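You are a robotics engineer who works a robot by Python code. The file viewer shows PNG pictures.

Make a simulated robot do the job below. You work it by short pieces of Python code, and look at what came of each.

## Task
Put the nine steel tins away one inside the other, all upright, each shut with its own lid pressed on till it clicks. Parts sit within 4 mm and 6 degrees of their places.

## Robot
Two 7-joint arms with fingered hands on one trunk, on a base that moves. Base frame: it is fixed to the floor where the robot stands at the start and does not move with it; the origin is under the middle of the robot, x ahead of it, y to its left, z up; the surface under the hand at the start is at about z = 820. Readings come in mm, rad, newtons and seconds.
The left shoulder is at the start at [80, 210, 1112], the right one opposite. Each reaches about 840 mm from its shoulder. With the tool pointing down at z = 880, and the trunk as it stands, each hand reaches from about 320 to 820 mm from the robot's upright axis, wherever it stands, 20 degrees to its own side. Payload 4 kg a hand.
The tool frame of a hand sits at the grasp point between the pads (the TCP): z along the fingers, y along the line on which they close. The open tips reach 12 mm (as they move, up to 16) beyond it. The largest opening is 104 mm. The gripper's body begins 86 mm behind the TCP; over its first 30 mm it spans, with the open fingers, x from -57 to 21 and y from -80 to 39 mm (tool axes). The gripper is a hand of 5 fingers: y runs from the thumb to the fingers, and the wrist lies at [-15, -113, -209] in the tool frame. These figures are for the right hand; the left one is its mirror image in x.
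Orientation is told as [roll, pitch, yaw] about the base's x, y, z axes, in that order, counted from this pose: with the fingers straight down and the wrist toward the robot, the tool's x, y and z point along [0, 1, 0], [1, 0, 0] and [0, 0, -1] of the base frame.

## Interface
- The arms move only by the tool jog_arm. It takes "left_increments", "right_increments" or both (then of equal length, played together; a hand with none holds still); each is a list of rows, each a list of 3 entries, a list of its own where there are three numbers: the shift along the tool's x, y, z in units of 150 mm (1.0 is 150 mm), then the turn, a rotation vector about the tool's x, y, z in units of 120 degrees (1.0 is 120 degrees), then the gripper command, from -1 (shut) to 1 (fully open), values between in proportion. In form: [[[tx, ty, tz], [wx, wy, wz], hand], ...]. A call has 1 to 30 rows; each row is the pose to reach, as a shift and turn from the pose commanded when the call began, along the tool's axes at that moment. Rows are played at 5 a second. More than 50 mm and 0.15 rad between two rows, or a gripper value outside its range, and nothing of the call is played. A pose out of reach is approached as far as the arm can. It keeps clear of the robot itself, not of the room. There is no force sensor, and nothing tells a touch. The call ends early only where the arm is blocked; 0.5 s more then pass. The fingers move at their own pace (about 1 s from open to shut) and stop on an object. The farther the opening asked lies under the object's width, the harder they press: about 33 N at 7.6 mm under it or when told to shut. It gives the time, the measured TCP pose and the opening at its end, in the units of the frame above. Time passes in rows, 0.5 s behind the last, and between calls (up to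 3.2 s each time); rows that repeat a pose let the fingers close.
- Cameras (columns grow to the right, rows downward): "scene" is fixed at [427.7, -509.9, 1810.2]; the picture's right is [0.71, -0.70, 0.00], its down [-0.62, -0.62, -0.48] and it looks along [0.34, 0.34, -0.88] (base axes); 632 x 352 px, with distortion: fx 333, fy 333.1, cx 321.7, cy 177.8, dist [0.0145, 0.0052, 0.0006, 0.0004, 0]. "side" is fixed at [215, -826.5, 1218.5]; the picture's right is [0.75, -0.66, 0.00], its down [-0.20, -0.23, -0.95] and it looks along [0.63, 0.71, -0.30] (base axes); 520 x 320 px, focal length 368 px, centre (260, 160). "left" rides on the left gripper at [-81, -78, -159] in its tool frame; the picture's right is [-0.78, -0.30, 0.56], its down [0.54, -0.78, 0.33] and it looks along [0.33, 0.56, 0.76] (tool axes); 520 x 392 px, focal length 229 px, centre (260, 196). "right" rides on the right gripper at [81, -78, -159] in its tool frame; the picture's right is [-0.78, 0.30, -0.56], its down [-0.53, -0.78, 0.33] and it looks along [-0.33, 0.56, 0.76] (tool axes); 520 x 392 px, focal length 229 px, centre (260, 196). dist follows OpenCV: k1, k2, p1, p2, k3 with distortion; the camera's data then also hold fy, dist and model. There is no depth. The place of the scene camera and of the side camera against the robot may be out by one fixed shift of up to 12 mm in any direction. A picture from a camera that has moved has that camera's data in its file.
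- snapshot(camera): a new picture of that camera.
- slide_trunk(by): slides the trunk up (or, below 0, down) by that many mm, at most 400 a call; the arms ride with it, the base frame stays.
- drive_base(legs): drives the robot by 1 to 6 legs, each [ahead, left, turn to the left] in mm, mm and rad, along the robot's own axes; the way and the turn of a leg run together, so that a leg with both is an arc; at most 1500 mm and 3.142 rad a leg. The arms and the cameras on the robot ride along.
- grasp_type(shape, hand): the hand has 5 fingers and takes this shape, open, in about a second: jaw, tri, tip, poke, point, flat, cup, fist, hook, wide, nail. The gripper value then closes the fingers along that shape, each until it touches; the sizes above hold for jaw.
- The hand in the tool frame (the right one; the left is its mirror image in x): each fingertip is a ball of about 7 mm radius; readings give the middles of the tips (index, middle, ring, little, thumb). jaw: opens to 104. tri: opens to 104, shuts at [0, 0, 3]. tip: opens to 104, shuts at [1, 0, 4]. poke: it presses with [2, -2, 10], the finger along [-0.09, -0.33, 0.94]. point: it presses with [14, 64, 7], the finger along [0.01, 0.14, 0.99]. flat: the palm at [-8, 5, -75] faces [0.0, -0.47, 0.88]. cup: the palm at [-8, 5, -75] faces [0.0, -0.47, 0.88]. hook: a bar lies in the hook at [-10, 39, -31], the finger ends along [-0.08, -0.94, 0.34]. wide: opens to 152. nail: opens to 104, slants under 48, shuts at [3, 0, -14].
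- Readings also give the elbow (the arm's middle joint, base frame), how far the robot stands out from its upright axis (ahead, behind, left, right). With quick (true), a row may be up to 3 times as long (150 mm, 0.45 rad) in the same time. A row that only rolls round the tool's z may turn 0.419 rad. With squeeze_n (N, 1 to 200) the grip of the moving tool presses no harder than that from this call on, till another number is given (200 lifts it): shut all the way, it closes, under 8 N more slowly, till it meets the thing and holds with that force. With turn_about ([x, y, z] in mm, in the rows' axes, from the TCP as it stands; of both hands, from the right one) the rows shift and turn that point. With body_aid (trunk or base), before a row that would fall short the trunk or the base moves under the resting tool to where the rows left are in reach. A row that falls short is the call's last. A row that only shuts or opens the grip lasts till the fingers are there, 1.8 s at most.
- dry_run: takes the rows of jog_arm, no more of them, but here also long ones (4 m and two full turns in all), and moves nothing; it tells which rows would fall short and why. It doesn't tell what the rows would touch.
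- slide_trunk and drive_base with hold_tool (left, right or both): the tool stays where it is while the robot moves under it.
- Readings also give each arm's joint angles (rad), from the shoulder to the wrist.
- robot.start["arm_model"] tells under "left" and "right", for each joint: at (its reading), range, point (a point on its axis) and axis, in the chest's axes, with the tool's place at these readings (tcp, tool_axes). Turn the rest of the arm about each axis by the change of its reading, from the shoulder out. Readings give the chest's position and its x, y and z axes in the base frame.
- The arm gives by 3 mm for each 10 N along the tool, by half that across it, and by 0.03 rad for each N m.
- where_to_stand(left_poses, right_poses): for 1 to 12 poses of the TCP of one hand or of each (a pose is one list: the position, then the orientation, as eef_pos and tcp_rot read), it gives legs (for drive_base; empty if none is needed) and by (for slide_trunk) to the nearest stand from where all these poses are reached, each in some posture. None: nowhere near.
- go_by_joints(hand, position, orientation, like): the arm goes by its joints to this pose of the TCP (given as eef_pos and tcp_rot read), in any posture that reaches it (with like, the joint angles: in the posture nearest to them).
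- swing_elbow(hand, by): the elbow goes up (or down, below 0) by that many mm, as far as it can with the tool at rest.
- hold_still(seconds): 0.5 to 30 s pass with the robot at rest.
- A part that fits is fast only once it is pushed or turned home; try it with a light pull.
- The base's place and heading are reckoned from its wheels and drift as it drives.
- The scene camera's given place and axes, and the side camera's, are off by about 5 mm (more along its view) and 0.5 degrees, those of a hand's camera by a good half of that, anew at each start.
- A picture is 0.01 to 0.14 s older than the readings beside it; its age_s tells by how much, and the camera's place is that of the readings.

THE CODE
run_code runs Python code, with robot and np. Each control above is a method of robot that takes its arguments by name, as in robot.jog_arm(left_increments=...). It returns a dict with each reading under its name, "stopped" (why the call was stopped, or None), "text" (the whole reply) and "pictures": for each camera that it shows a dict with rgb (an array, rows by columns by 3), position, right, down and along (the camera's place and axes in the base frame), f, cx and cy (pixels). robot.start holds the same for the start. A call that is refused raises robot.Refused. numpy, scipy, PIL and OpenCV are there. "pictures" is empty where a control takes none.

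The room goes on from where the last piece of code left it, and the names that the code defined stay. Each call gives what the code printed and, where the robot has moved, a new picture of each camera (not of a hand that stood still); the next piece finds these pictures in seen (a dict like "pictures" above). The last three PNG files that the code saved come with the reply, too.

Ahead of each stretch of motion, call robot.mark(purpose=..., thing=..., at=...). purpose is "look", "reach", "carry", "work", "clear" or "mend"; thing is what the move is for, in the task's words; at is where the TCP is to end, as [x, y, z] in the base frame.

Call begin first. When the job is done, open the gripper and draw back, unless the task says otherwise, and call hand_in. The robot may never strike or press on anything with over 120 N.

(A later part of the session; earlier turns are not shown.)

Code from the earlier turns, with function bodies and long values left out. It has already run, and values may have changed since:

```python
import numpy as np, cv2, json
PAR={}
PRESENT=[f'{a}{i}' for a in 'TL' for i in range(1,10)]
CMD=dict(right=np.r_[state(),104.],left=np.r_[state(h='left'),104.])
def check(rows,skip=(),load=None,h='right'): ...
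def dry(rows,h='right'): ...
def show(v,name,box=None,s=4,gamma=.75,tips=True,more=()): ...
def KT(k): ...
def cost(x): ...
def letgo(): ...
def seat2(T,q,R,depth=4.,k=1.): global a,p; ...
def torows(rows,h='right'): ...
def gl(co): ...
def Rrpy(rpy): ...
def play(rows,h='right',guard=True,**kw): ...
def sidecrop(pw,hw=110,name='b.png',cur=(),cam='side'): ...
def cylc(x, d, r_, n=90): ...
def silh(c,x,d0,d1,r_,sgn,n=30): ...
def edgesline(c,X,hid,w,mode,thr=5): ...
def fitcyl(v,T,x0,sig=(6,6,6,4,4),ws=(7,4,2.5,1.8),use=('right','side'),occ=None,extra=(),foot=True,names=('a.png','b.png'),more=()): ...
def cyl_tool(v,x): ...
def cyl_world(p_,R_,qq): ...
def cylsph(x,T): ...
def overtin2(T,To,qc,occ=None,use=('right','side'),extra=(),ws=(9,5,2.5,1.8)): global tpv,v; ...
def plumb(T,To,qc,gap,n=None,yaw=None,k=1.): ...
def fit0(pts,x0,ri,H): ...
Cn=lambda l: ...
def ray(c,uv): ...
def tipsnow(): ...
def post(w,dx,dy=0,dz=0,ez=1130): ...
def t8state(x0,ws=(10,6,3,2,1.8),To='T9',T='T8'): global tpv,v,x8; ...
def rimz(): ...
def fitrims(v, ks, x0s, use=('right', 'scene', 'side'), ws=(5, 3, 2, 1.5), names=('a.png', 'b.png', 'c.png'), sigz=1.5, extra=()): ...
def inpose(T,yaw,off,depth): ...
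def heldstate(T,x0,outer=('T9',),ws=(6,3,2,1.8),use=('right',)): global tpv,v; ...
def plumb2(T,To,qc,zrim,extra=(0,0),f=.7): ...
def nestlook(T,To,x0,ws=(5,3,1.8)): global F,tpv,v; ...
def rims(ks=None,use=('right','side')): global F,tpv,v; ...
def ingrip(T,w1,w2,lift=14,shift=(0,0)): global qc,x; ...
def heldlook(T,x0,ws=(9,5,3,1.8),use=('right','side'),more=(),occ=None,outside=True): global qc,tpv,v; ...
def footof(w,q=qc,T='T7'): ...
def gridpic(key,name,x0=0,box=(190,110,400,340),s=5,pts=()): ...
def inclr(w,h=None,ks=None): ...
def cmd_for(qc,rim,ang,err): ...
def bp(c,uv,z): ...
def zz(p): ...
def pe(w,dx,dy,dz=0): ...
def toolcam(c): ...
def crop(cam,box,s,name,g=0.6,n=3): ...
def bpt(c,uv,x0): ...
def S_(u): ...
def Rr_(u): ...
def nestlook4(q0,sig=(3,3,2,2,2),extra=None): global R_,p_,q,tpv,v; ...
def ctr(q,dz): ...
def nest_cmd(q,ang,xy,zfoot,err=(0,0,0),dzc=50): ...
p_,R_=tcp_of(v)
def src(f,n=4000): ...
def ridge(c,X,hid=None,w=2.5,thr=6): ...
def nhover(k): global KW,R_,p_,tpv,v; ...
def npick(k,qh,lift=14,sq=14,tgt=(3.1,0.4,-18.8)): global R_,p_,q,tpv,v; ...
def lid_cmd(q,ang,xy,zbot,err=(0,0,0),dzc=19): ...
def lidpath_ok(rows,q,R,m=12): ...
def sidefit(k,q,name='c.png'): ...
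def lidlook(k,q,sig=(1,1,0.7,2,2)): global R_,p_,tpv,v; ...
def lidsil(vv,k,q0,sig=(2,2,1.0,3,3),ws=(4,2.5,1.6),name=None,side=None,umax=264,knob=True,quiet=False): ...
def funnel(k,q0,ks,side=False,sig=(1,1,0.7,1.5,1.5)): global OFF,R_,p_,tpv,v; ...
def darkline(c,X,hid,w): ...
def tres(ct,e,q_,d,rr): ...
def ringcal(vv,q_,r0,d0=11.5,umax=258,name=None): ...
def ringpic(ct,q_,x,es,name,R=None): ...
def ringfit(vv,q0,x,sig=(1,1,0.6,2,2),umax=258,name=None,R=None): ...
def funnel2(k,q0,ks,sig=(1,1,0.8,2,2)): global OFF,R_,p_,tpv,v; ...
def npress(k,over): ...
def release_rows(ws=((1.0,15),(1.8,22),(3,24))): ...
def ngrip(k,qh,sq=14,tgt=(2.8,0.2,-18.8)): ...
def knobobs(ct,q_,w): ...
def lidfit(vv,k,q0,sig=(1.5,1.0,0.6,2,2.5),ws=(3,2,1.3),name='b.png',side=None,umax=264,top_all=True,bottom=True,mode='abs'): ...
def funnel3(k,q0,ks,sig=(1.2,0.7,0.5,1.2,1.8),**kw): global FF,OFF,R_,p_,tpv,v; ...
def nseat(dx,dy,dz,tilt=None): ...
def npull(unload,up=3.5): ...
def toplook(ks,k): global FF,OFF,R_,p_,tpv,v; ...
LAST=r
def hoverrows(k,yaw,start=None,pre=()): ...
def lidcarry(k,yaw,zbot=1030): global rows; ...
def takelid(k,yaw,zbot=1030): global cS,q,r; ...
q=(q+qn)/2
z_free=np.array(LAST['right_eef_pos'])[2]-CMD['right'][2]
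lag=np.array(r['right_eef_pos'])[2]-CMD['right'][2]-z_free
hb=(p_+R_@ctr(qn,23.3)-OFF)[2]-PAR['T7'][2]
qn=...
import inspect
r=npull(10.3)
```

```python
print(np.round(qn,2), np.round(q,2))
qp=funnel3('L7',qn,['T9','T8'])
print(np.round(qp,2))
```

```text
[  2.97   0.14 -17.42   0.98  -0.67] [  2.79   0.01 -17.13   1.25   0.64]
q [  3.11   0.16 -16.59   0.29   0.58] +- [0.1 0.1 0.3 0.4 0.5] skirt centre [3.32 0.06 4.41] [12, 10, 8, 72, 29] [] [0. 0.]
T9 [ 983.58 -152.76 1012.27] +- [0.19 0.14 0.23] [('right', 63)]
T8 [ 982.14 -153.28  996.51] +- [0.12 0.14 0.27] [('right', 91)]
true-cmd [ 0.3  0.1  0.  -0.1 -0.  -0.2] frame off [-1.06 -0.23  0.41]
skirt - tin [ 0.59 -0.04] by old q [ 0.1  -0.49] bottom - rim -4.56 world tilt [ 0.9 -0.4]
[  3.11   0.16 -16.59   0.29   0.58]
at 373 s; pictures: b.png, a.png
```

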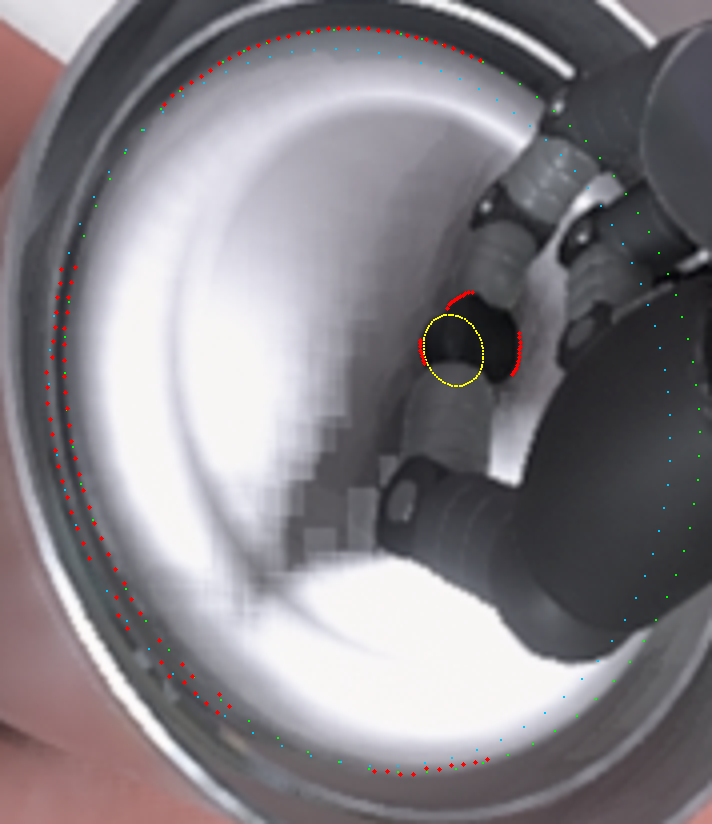

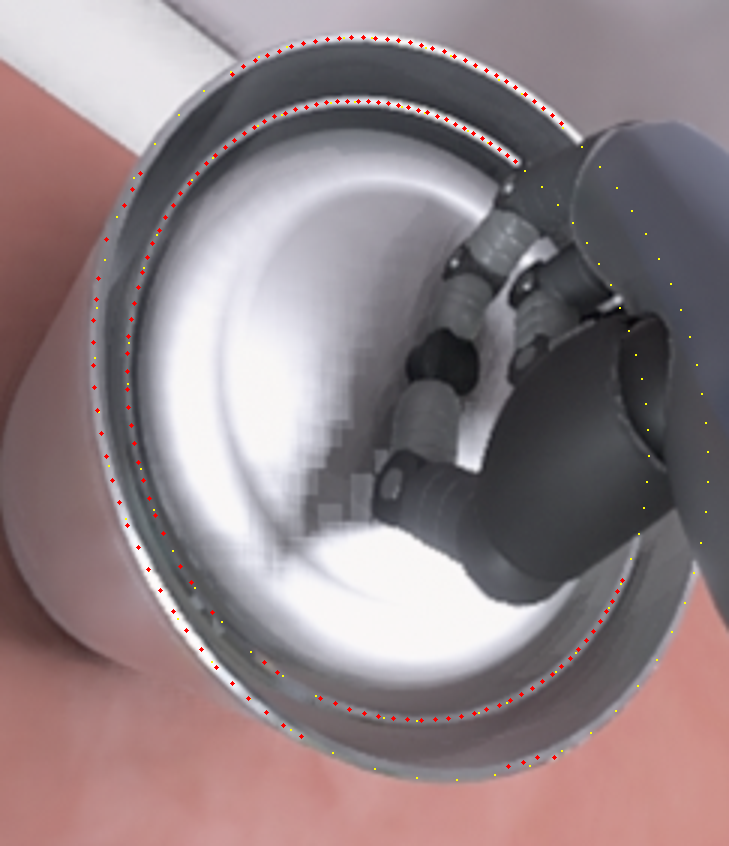

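```python
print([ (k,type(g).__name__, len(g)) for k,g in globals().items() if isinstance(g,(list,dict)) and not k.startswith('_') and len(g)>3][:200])
print(src(play)); print(src(show))
print({k:PAR[k] for k in PAR})
```

```text
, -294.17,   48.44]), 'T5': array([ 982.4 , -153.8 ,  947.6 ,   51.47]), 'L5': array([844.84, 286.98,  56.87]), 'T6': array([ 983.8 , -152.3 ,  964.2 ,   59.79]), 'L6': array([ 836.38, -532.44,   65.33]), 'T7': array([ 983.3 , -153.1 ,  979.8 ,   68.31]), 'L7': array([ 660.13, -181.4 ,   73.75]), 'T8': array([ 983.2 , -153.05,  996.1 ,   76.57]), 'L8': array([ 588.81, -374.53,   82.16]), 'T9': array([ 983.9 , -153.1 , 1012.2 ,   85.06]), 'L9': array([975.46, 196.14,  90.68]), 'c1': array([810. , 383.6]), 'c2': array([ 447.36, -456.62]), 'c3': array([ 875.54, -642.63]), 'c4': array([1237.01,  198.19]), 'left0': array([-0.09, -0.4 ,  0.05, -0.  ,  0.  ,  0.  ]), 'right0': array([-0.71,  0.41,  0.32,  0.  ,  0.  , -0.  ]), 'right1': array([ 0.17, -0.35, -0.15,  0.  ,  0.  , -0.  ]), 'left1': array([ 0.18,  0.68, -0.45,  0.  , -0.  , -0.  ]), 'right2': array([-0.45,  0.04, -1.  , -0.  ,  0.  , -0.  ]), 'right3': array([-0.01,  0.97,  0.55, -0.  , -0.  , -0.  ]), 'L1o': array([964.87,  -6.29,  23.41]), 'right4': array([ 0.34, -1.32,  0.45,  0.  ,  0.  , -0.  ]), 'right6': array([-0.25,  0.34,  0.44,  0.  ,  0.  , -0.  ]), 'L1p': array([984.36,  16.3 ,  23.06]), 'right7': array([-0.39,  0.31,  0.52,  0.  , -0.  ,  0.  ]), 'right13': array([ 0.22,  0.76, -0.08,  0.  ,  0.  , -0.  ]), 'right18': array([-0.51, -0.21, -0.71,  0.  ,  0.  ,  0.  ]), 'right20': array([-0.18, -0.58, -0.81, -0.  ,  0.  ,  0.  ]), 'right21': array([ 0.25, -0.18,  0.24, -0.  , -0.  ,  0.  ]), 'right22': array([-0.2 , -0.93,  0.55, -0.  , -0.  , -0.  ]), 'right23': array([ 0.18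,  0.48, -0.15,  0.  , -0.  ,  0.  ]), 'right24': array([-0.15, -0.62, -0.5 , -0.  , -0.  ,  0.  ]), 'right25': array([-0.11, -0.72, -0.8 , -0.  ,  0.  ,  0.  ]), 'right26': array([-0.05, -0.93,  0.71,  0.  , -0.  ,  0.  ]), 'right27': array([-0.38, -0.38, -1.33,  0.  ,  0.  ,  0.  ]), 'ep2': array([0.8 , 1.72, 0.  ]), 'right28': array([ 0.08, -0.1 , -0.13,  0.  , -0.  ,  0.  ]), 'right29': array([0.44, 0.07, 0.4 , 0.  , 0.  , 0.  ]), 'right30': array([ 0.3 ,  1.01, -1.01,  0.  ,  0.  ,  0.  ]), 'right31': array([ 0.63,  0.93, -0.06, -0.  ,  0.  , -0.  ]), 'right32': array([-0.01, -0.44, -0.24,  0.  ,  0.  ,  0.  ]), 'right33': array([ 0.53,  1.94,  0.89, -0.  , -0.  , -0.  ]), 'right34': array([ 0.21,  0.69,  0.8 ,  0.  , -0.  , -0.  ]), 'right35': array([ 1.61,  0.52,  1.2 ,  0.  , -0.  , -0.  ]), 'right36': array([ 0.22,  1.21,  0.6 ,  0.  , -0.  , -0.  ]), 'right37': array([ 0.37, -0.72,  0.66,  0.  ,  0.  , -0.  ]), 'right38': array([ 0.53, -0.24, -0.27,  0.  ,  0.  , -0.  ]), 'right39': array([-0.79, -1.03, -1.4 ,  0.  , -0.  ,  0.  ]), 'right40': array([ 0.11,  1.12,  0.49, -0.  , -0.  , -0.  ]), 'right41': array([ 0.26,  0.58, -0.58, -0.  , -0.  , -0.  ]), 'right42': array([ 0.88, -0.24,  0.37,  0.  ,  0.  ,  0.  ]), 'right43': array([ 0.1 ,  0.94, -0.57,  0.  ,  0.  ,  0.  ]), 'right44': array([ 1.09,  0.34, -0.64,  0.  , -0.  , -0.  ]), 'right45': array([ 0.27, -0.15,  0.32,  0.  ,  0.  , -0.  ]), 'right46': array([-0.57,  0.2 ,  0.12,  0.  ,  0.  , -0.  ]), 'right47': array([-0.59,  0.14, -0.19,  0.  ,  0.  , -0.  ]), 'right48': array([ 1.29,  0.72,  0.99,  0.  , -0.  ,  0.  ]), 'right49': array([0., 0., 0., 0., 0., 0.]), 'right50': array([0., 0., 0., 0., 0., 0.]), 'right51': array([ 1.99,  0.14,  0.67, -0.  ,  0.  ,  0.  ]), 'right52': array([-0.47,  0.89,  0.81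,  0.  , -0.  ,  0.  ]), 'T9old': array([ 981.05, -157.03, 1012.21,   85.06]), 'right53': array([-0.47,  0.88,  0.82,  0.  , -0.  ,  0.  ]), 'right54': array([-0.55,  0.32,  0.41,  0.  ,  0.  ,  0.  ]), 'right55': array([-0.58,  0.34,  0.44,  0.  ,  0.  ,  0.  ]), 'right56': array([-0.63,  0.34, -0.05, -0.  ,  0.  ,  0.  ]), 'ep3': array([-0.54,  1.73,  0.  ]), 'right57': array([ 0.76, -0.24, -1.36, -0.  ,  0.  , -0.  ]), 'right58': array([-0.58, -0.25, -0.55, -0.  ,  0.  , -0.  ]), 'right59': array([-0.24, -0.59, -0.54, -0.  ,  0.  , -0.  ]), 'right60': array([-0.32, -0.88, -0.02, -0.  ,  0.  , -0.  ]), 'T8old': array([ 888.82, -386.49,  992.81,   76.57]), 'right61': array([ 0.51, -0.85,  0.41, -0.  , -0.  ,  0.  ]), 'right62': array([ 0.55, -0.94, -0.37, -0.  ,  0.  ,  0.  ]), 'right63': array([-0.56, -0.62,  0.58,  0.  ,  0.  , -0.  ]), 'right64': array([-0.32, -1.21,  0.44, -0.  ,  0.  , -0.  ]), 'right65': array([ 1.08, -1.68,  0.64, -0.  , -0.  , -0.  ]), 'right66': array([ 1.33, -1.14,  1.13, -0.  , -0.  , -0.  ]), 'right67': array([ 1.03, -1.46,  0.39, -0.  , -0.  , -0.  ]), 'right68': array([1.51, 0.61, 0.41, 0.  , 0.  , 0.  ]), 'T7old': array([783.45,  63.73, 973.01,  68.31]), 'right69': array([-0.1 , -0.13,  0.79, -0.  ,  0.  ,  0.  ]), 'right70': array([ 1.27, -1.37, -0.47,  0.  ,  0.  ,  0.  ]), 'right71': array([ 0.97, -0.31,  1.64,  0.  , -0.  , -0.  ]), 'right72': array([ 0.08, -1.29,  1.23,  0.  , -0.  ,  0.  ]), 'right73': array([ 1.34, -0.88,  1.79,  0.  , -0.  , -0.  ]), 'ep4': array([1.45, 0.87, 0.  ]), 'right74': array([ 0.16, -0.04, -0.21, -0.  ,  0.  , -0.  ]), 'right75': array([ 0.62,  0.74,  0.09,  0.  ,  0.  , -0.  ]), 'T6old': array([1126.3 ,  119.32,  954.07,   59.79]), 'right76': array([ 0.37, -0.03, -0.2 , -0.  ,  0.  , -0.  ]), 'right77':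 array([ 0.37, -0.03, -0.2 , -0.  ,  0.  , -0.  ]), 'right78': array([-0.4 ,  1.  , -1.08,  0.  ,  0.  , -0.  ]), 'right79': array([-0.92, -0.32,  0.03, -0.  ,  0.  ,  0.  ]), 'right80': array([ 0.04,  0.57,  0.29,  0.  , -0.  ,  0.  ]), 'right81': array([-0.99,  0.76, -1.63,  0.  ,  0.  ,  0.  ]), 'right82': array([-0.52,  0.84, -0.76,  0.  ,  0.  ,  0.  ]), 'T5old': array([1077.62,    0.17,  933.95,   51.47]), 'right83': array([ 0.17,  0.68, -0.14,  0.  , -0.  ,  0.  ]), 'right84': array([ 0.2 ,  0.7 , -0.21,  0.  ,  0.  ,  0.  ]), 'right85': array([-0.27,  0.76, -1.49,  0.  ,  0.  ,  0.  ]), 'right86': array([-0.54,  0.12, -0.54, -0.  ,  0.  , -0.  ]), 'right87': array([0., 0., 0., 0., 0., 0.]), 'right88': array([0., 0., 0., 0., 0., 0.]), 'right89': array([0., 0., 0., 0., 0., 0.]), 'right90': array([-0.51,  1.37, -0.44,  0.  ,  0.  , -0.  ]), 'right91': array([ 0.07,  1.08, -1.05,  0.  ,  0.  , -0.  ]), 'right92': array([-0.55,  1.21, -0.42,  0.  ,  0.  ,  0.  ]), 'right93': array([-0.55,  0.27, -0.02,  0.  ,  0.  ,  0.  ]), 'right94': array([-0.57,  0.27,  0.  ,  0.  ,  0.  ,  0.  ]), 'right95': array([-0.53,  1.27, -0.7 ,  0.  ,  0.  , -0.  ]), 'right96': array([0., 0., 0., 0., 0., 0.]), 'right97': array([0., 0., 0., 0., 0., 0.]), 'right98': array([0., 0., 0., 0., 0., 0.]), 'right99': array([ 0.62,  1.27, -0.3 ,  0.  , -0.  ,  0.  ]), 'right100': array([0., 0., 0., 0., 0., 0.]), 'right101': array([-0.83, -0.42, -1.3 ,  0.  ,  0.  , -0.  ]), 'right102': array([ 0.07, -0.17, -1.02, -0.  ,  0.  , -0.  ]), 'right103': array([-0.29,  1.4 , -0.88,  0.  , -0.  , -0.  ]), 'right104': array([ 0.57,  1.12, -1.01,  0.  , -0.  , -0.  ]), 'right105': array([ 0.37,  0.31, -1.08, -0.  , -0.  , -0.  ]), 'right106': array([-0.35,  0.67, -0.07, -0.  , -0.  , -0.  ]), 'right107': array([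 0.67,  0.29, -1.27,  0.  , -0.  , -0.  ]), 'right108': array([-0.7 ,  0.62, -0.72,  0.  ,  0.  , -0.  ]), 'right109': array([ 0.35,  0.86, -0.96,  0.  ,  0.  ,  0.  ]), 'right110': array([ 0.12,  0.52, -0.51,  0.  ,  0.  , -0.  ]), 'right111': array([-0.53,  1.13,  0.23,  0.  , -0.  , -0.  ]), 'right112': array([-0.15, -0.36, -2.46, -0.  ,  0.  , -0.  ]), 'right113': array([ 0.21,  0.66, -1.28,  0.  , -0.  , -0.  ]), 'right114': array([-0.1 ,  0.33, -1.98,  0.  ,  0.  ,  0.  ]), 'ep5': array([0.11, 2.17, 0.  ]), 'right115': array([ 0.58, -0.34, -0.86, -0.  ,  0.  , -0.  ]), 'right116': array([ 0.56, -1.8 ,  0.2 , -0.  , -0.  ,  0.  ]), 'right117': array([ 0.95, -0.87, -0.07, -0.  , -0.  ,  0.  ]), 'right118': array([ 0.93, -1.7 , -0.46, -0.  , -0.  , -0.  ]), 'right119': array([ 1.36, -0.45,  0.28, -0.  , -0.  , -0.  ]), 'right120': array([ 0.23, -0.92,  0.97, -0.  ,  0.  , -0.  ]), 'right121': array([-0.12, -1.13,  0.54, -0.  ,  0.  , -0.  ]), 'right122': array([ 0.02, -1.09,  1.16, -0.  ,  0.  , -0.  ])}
at 373 s; pictures: none, as the robot has not moved
```

```python
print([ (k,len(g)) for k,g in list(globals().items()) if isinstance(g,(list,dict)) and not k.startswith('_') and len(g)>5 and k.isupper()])
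print(src(play)); print(src(show))
print(r['text'][:2500])
```

```text
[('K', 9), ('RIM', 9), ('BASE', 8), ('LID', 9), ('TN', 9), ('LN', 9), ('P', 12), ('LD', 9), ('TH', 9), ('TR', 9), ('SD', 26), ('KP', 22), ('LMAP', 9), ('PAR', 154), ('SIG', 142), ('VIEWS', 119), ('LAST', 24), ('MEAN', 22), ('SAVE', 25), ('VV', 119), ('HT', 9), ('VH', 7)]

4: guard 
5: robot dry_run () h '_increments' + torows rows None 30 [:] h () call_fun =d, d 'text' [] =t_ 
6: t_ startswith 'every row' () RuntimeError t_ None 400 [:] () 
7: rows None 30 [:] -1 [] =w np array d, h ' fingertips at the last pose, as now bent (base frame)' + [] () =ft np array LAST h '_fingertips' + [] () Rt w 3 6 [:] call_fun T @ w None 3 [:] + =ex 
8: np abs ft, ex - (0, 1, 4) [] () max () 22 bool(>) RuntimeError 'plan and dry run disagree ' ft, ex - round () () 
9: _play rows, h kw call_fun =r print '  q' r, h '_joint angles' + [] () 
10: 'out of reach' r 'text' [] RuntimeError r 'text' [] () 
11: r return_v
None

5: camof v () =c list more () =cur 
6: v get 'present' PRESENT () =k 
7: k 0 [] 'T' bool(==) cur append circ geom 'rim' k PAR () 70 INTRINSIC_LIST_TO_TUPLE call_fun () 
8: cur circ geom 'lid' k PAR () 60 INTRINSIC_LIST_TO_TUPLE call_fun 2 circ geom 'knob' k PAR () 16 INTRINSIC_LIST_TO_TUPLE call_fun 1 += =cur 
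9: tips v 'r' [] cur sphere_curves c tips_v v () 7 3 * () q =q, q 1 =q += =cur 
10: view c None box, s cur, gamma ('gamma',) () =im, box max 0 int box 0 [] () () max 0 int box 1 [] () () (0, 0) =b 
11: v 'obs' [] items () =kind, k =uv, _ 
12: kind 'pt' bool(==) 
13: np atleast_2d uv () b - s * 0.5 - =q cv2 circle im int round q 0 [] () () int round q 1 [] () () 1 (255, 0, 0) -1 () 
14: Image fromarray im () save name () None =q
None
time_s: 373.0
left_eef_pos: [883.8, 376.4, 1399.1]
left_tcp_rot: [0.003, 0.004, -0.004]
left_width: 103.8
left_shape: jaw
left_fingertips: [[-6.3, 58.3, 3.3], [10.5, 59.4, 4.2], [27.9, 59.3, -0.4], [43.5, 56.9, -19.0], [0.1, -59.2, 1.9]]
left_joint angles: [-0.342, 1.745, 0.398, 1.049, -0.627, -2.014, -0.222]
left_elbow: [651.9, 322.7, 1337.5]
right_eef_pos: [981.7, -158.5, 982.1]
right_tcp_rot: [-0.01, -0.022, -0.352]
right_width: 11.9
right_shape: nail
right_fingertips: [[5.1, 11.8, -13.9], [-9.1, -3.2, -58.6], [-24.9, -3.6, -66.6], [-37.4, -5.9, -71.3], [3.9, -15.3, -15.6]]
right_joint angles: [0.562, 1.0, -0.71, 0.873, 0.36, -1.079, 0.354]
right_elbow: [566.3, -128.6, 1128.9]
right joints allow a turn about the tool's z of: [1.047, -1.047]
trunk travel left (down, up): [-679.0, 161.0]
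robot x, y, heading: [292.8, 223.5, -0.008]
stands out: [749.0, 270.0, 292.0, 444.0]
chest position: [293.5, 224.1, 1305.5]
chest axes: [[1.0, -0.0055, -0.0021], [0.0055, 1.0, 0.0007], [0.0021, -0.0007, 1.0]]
at 373 s; pictures: none, as the robot has not moved
```

```python
r=npress('L7',17.5)
qp=funnel3('L7',qp,['T9','T8'])
print(np.round(qp,2))
```

```text
t 374.7 cmd [ 981.3 -156.5  964.9  -20.    -1.3   -0.5    0. ] 
  meas-cmd [ 1.53 -1.34 12.25 -0.11 -0.3   0.27] w 12.6 elbow [570.0, -124.3, 1127.9] chest z 1306.6
  q [0.553, 0.995, -0.705, 0.846, 0.356, -1.047, 0.349]
None [4.8, 11.6, -14.1] [3.4, -14.8, -15.6] 12.6
q [  2.37  -0.13 -17.59   0.07  -1.81] +- [0.1 0.1 0.3 0.4 0.5] skirt centre [ 1.71 -0.16  3.4 ] [12, 10, 8, 65, 25] [] [0. 0.]
T9 [ 983.89 -152.7  1012.06] +- [0.21 0.14 0.26] [('right', 61)]
T8 [ 982.26 -153.14  996.5 ] +- [0.12 0.14 0.25] [('right', 82)]
true-cmd [ 0.8  1.  12.3  0.  -0.4  0.1] frame off [-0.94 -0.09  0.4 ]
skirt - tin [ 0.21 -0.65] by old q [0.99 0.78] bottom - rim -8.78 world tilt [ 0.8 -2.6]
[  2.37  -0.13 -17.59   0.07  -1.81]
at 375 s; pictures: scene, right, side, b.png, a.png
```

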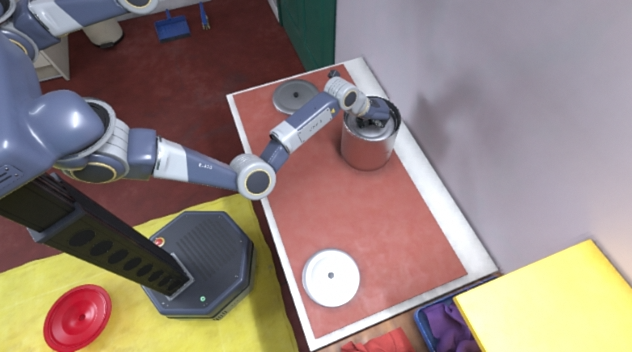

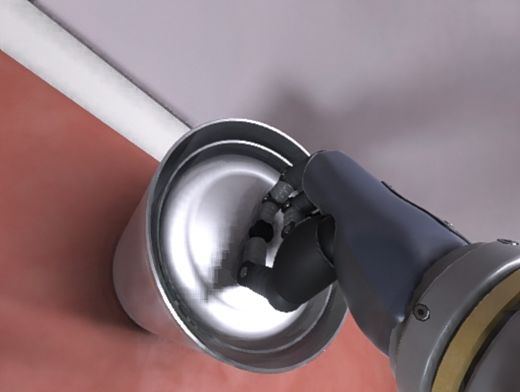

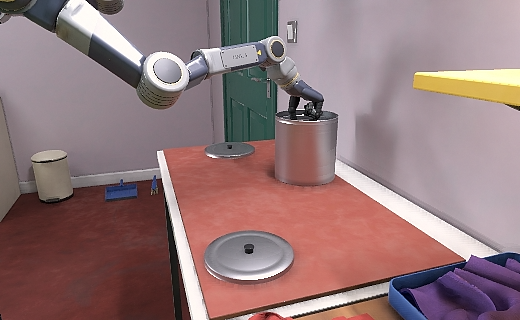

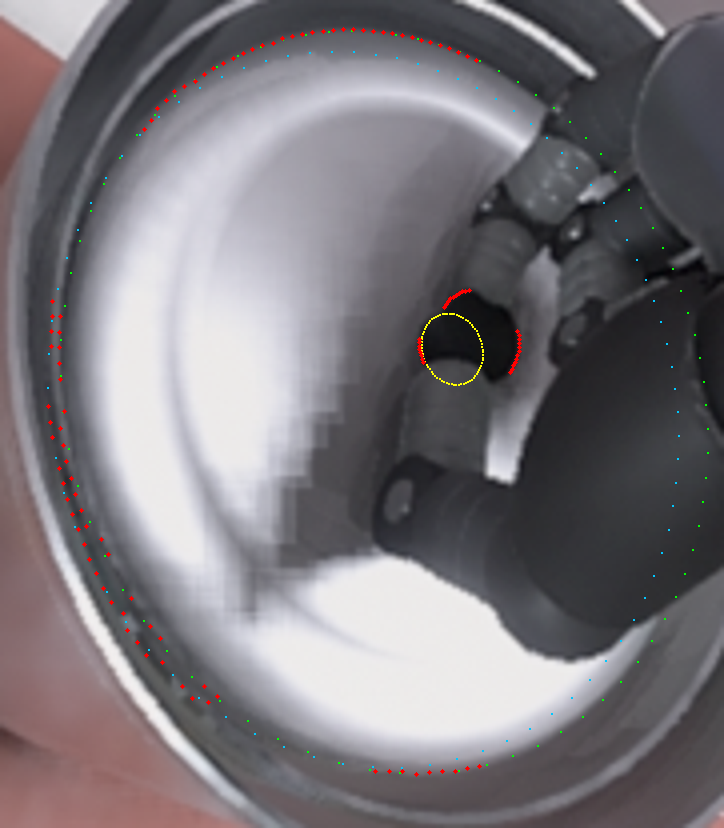

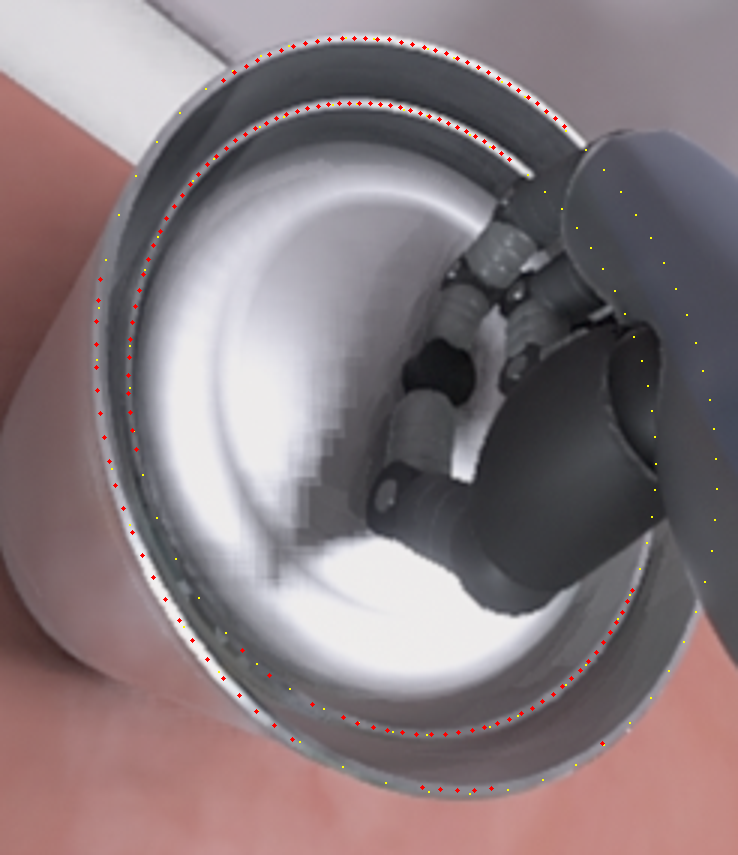

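```python
r=npull(14.0)
qp2=funnel3('L7',qp,['T9','T8'])
print(np.round(qp2,2))
```

```text
t 375.9 cmd [ 981.3 -156.5  982.4  -20.    -1.3   -0.5    0. ] 
  meas-cmd [ 1.23 -1.74 -3.75 -0.06  0.27  0.04] w 11.1 elbow [568.0, -126.7, 1127.8] chest z 1306.2
  q [0.559, 0.995, -0.702, 0.867, 0.356, -1.075, 0.347]
None [4.8, 11.6, -14.1] [2.6, -16.0, -13.6] 11.1
q [  2.06  -0.13 -14.44  -0.9   -1.58] +- [0.1 0.1 0.3 0.4 0.5] skirt centre [1.48 0.2  6.55] [12, 10, 8, 64, 20] [] [0. 0.]
T9 [ 983.84 -152.79 1011.93] +- [0.21 0.14 0.3 ] [('right', 62)]
T8 [ 982.15 -153.18  996.42] +- [0.12 0.14 0.25] [('right', 83)]
true-cmd [ 0.9  0.5 -3.   0.1  0.3 -0. ] frame off [-1.05 -0.13  0.32]
skirt - tin [ 0.67 -1.5 ] by old q [ 0.37 -1.12] bottom - rim -9.67 world tilt [ 1.1 -2.6]
[  2.06  -0.13 -14.44  -0.9   -1.58]
at 376 s; pictures: scene, side, b.png, a.png
```

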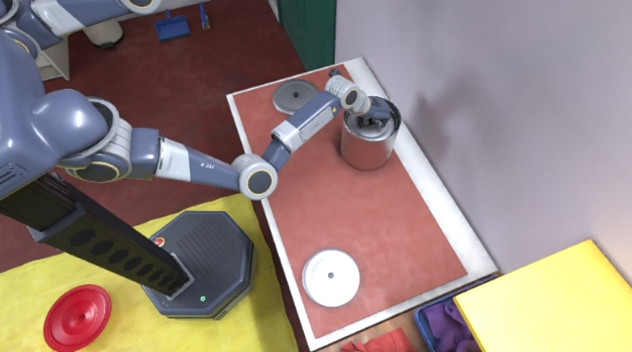

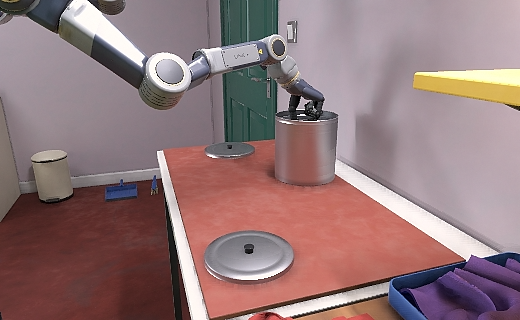

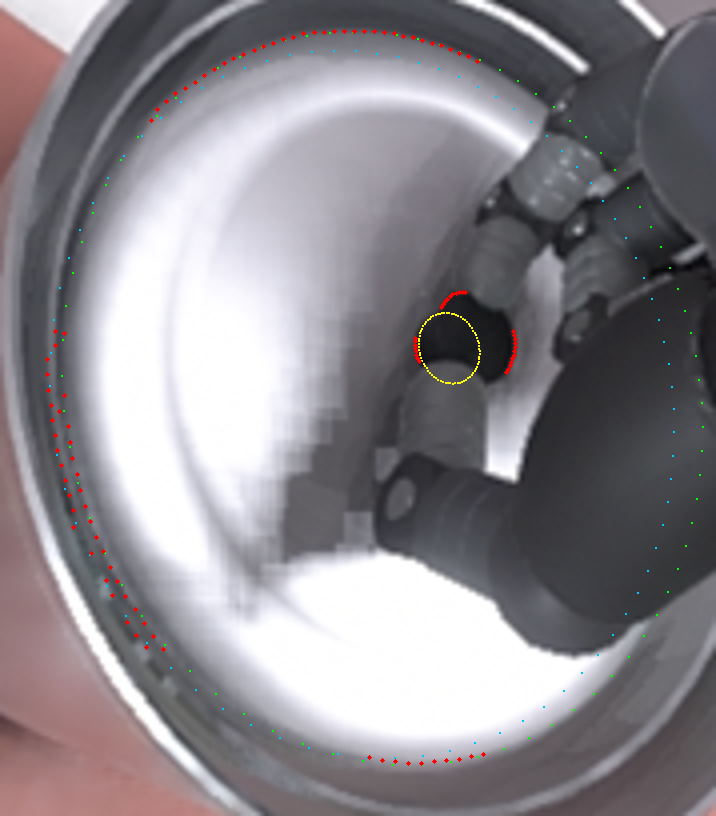

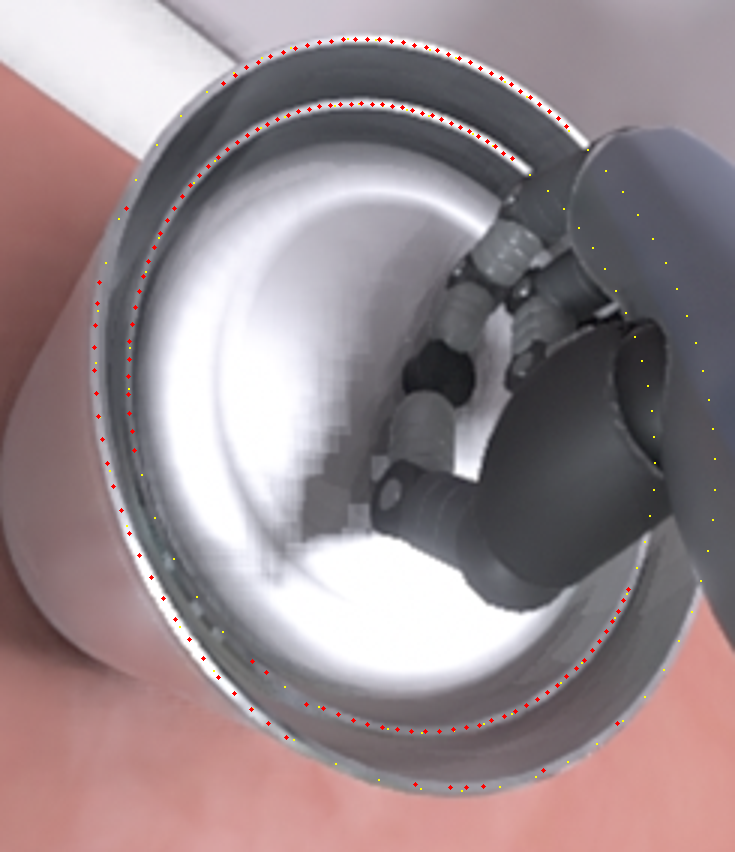

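```python
c=CMD['right'].copy()
robot.mark(purpose='clear',thing='lid 7, pressed home on tin 7 (counted from the smallest)',at=[981.0,-157.0,1036.0])
rows=[]
for dz,w in [(-2.0,0),(-3.0,14),(-2.6,22),(-1.0,24),(4,26),(14,28),(28,28),(42,28),(51,28),(54,28)]:
    rows.append(np.r_[c[:2],c[2]+dz,c[3:6],w])
r=play(np.array(rows),squeeze_n=200)
print(r['stopped'],r['right_width'])
kx=toplook(['T9','T8'],'L7')
```

```text
t 378.7 cmd [ 981.3 -156.5 1036.4  -20.    -1.3   -0.5   28. ] 
  meas-cmd [ 0.43 -0.04 -0.45 -0.12 -0.25  0.1 ] w 27.6 elbow [577.4, -132.6, 1143.5] chest z 1306.0
  q [0.564, 1.065, -0.668, 0.939, 0.375, -1.206, 0.337]
None 27.6
true-cmd [-0.2  0.5 -0.2 -0.  -0.   0.1]
T9 [ 983.34 -153.28 1012.71] +- [0.29 0.16 0.59] [('right', 56)]
T8 [ 982.23 -153.31  996.23] +- [0.15 0.17 0.28] [('right', 97)]
knob [ 981.61 -153.4   994.8 ] 32 knob - next rim [-0.62 -0.1 ]
at 379 s; pictures: scene, right, side, a.png, b.png
```

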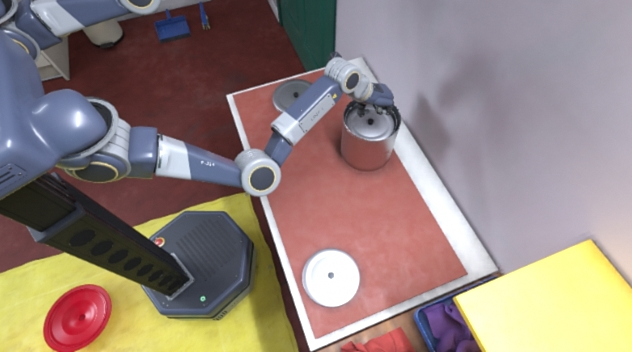

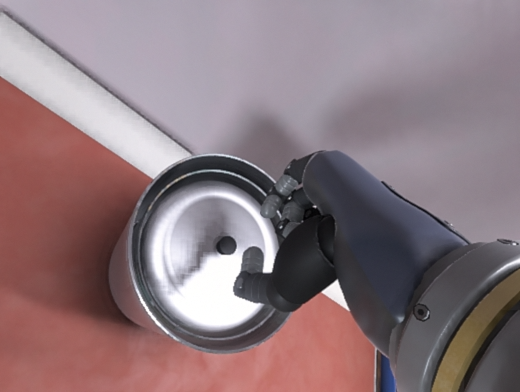

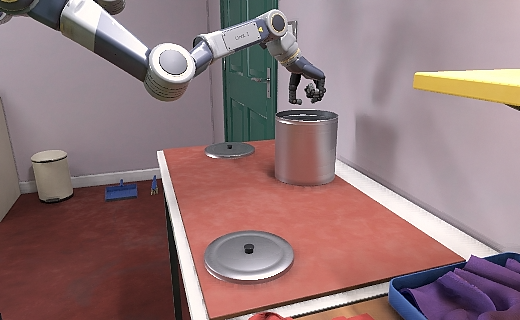

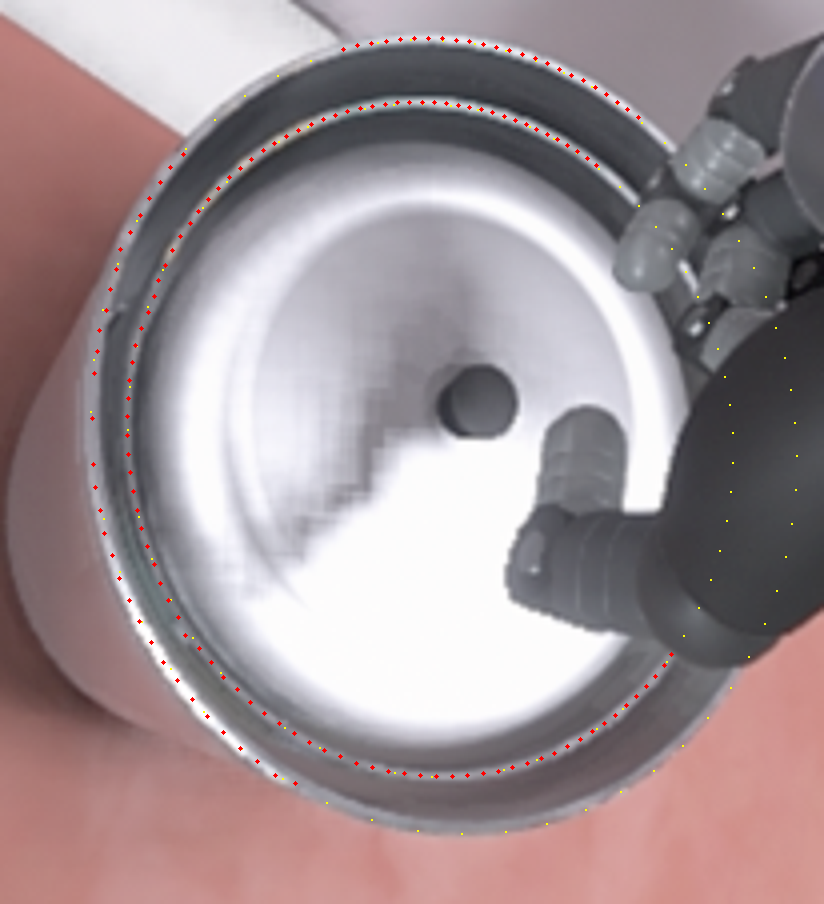

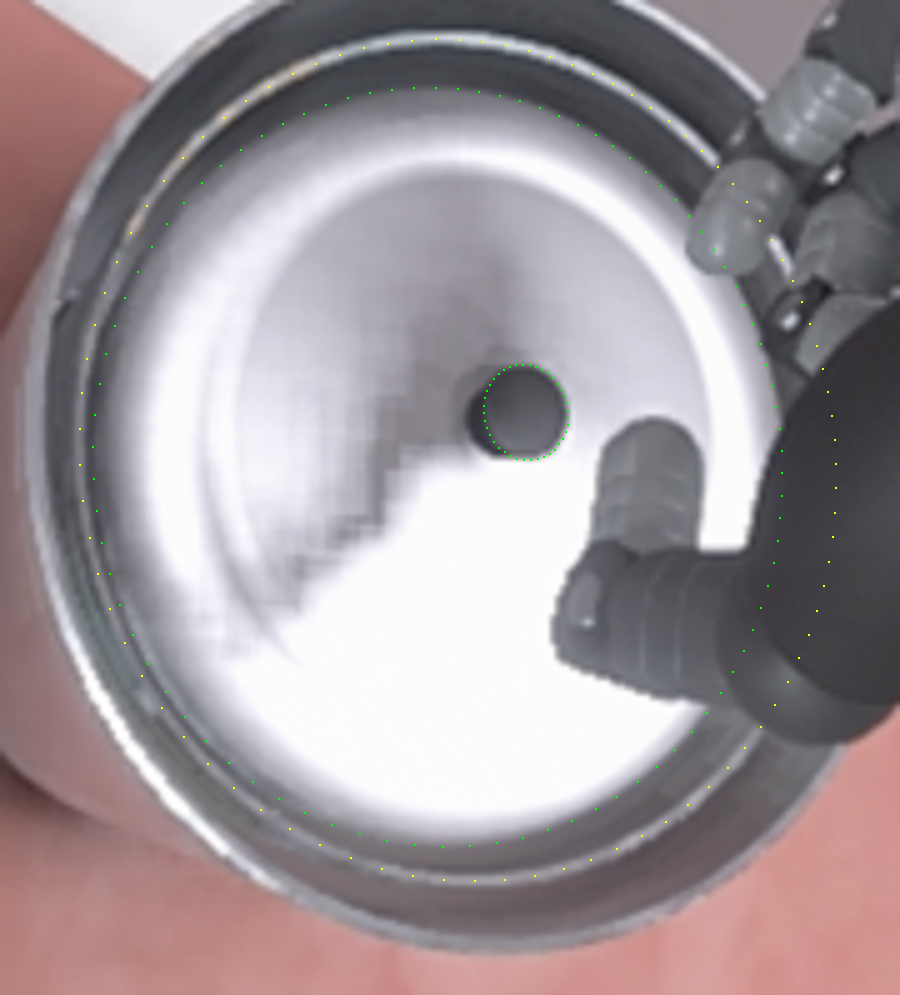

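```python
c=CMD['right'].copy()
print(KT('L8'))
u=(KT('L8')[:2]-c[:2]); L=np.linalg.norm(u); u/=L
pre=[np.r_[c[:2]+u*170,1040,-34,-0.6,-0.2,28]]
rows=hoverrows('L8',-58,pre=pre)
print(len(rows)); print(np.round(rows,1))
print(check(rows))
d=dry(rows); print(d if not isinstance(d,dict) else d['text'][:600])
```

```text
[ 588.81 -374.53  852.15]
16
[[ 975.7 -159.6 1036.5  -20.5   -1.3   -0.5   28. ]
 [ 960.  -168.3 1036.9  -22.    -1.2   -0.5   28. ]
 [ 934.4 -182.5 1037.5  -24.4   -1.1   -0.4   28. ]
 [ 899.2 -202.  1038.4  -27.7   -0.9   -0.3   28. ]
 [ 861.6 -222.9 1038.9  -31.3   -0.7   -0.3   28. ]
 [ 824.7 -243.5 1031.5  -34.7   -0.6   -0.2   28. ]
 [ 790.4 -262.5 1014.1  -37.9   -0.5   -0.2   28. ]
 [ 757.3 -280.9  993.7  -40.9   -0.4   -0.1   28. ]
 [ 724.2 -299.3  973.4  -44.    -0.3   -0.1   28. ]
 [ 691.1 -317.7  953.   -47.    -0.2   -0.1   28. ]
 [ 657.9 -336.1  932.7  -50.1   -0.1   -0.    28. ]
 [ 629.1 -352.1  911.5  -52.9   -0.    -0.    28. ]
 [ 609.1 -363.2  891.1  -55.1   -0.    -0.    28. ]
 [ 596.4 -370.3  874.5  -56.7    0.     0.    28. ]
 [ 589.  -374.4  864.   -57.7    0.     0.    28. ]
 [ 586.3 -375.8  860.2  -58.     0.     0.    28. ]]
16 rows; hand clearance (np.float64(13.8), 'T9', (0, -21, 3)) at row 0
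every row is in reach
right fingertips at the last pose, as now bent (base frame): [[600.0, -393.0, 872.0], [577.0, -378.0, 905.0], [561.0, -384.0, 913.0], [552.0, -389.0, 920.0], [576.0, -357.0, 873.0]]
None
at 379 s; pictures: scene, side
```

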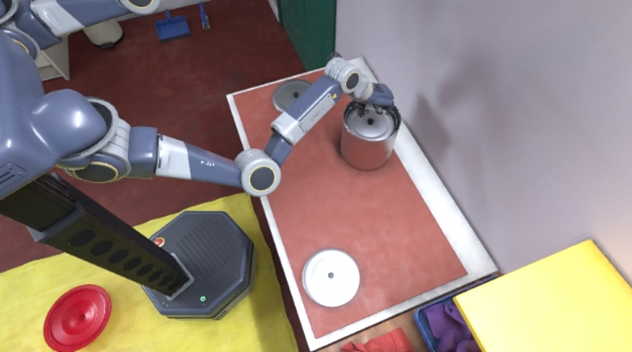

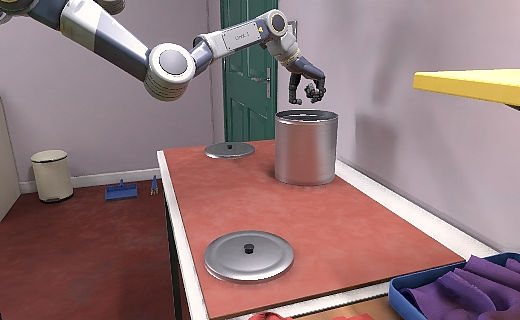

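```python
robot.mark(purpose='reach',thing='lid 8 (counted from the smallest), by its knob',at=[586.0,-376.0,833.0])
r=play(rows)
print(r['stopped'])
qh=nhover('L8')
print(np.round(qh,2))
```

```text
t 382.2 cmd [ 586.3 -375.8  860.2  -58.     0.     0.    28. ] 
  meas-cmd [ 0.77 -0.36 -2.35 -0.04  0.23 -0.  ] w 27.6 elbow [360.4, -38.3, 1007.3] chest z 1306.3
  q [1.571, 0.223, -0.539, 1.511, 0.129, -1.061, -0.023]
None
in hand [ 0.89 -0.74  6.81 -0.44  0.34] +- [0.1 0.1 0.2 0.3 0.3] bottom centre [ 1.02 -0.57 29.31] n [123, 8, 7]
true-cmd [ 1.8  0.5 -1.   0.1  0.2  0. ] knob [ 588.5 -374.2  852.4] was [ 588.8 -374.5  852.2]
[ 0.89 -0.74  6.81 -0.44  0.34]
at 382 s; pictures: scene, right, side, b.png
```

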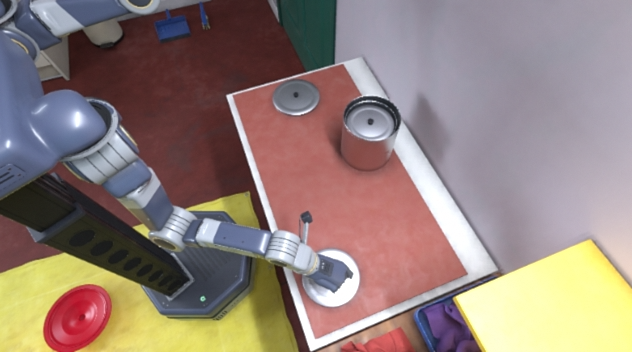

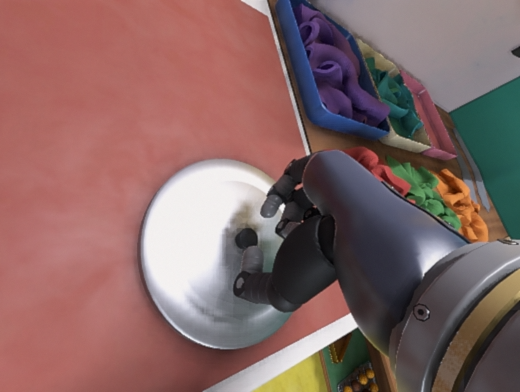

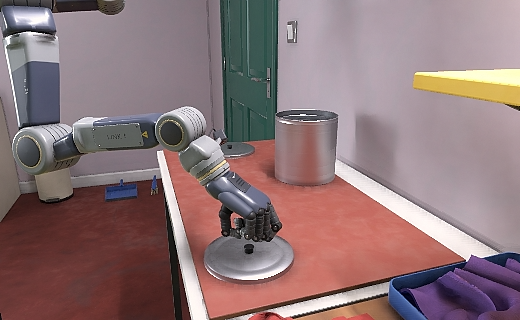

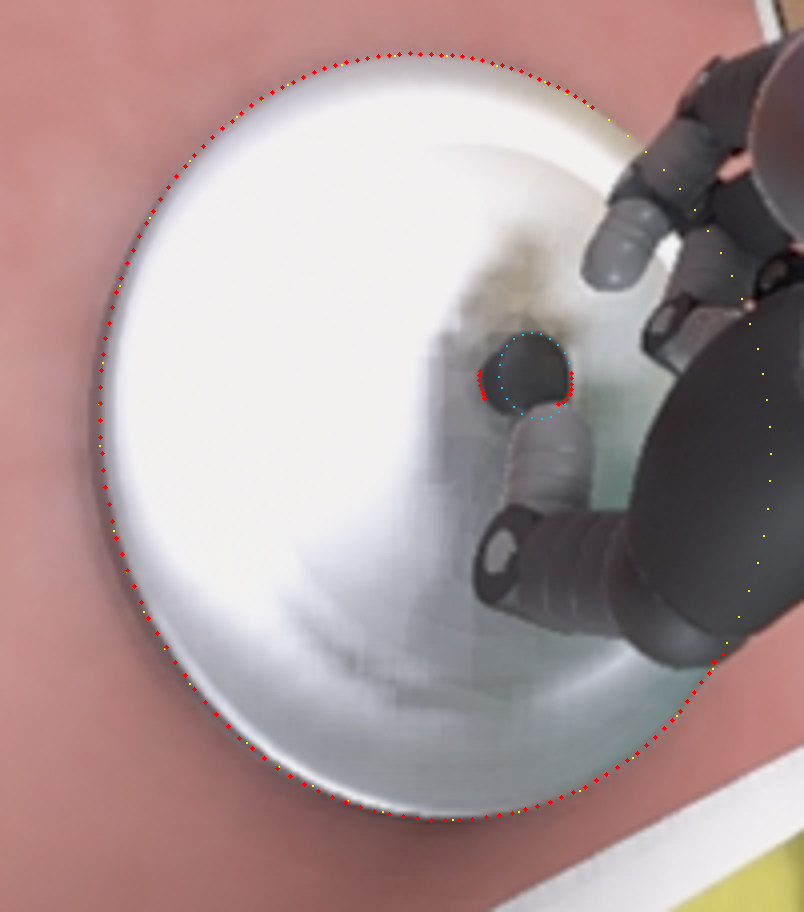

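```python
takelid('L8',-20,zbot=1030)
print(np.round(q,2))
```

```text
t 385.3 cmd [ 584.5 -375.8  835.1  -58.     0.     0.     0. ] 
  meas-cmd [ 0.25  0.04 -1.14 -0.04  0.11  0.06] w 12.2 elbow [359.0, -32.2, 1007.0] chest z 1306.3
  q [1.567, 0.204, -0.531, 1.443, 0.127, -0.976, -0.04]
None [4.9, 11.7, -14.2] [2.6, -15.2, -14.3] 12.2
19 True
t 389.6 cmd [ 982.7 -155.9 1034.9  -20.    -1.     0.     0. ] 
  meas-cmd [ 0.46 -1.41 -1.8  -0.34 -0.03  0.29] w 11.3 elbow [579.2, -128.4, 1142.7] chest z 1305.8
  q [0.545, 1.059, -0.623, 0.92, 0.361, -1.204, 0.319]
None [5.8, 11.2, -12.6] [2.6, -15.2, -14.3] 11.3
true-cmd [-0.2 -0.4 -0.2 -0.2  0.1  0.3] lid centre [ 983.5 -153.4 1033.3] bottom [ 983.5 -153.4 1029.8]
q [  1.77   0.06 -17.33   2.11   2.97] +- [0.1 0.1 0.2 0.3 0.4] skirt centre [ 2.85 -0.71  3.62] [11, 10, 8, 69, 34] [] [0. 0.]
q [  1.83   0.05 -17.42   1.91   2.51] +- [0.1 0.1 0.2 0.2 0.3] skirt centre [ 2.75 -0.64  3.54] [11, 10, 8, 68, 34] [58, 84] [-0.1 -0.2]
[  1.83   0.05 -17.42   1.91   2.51]
at 390 s; pictures: scene, right, side, a.png, b.png, c.png
```

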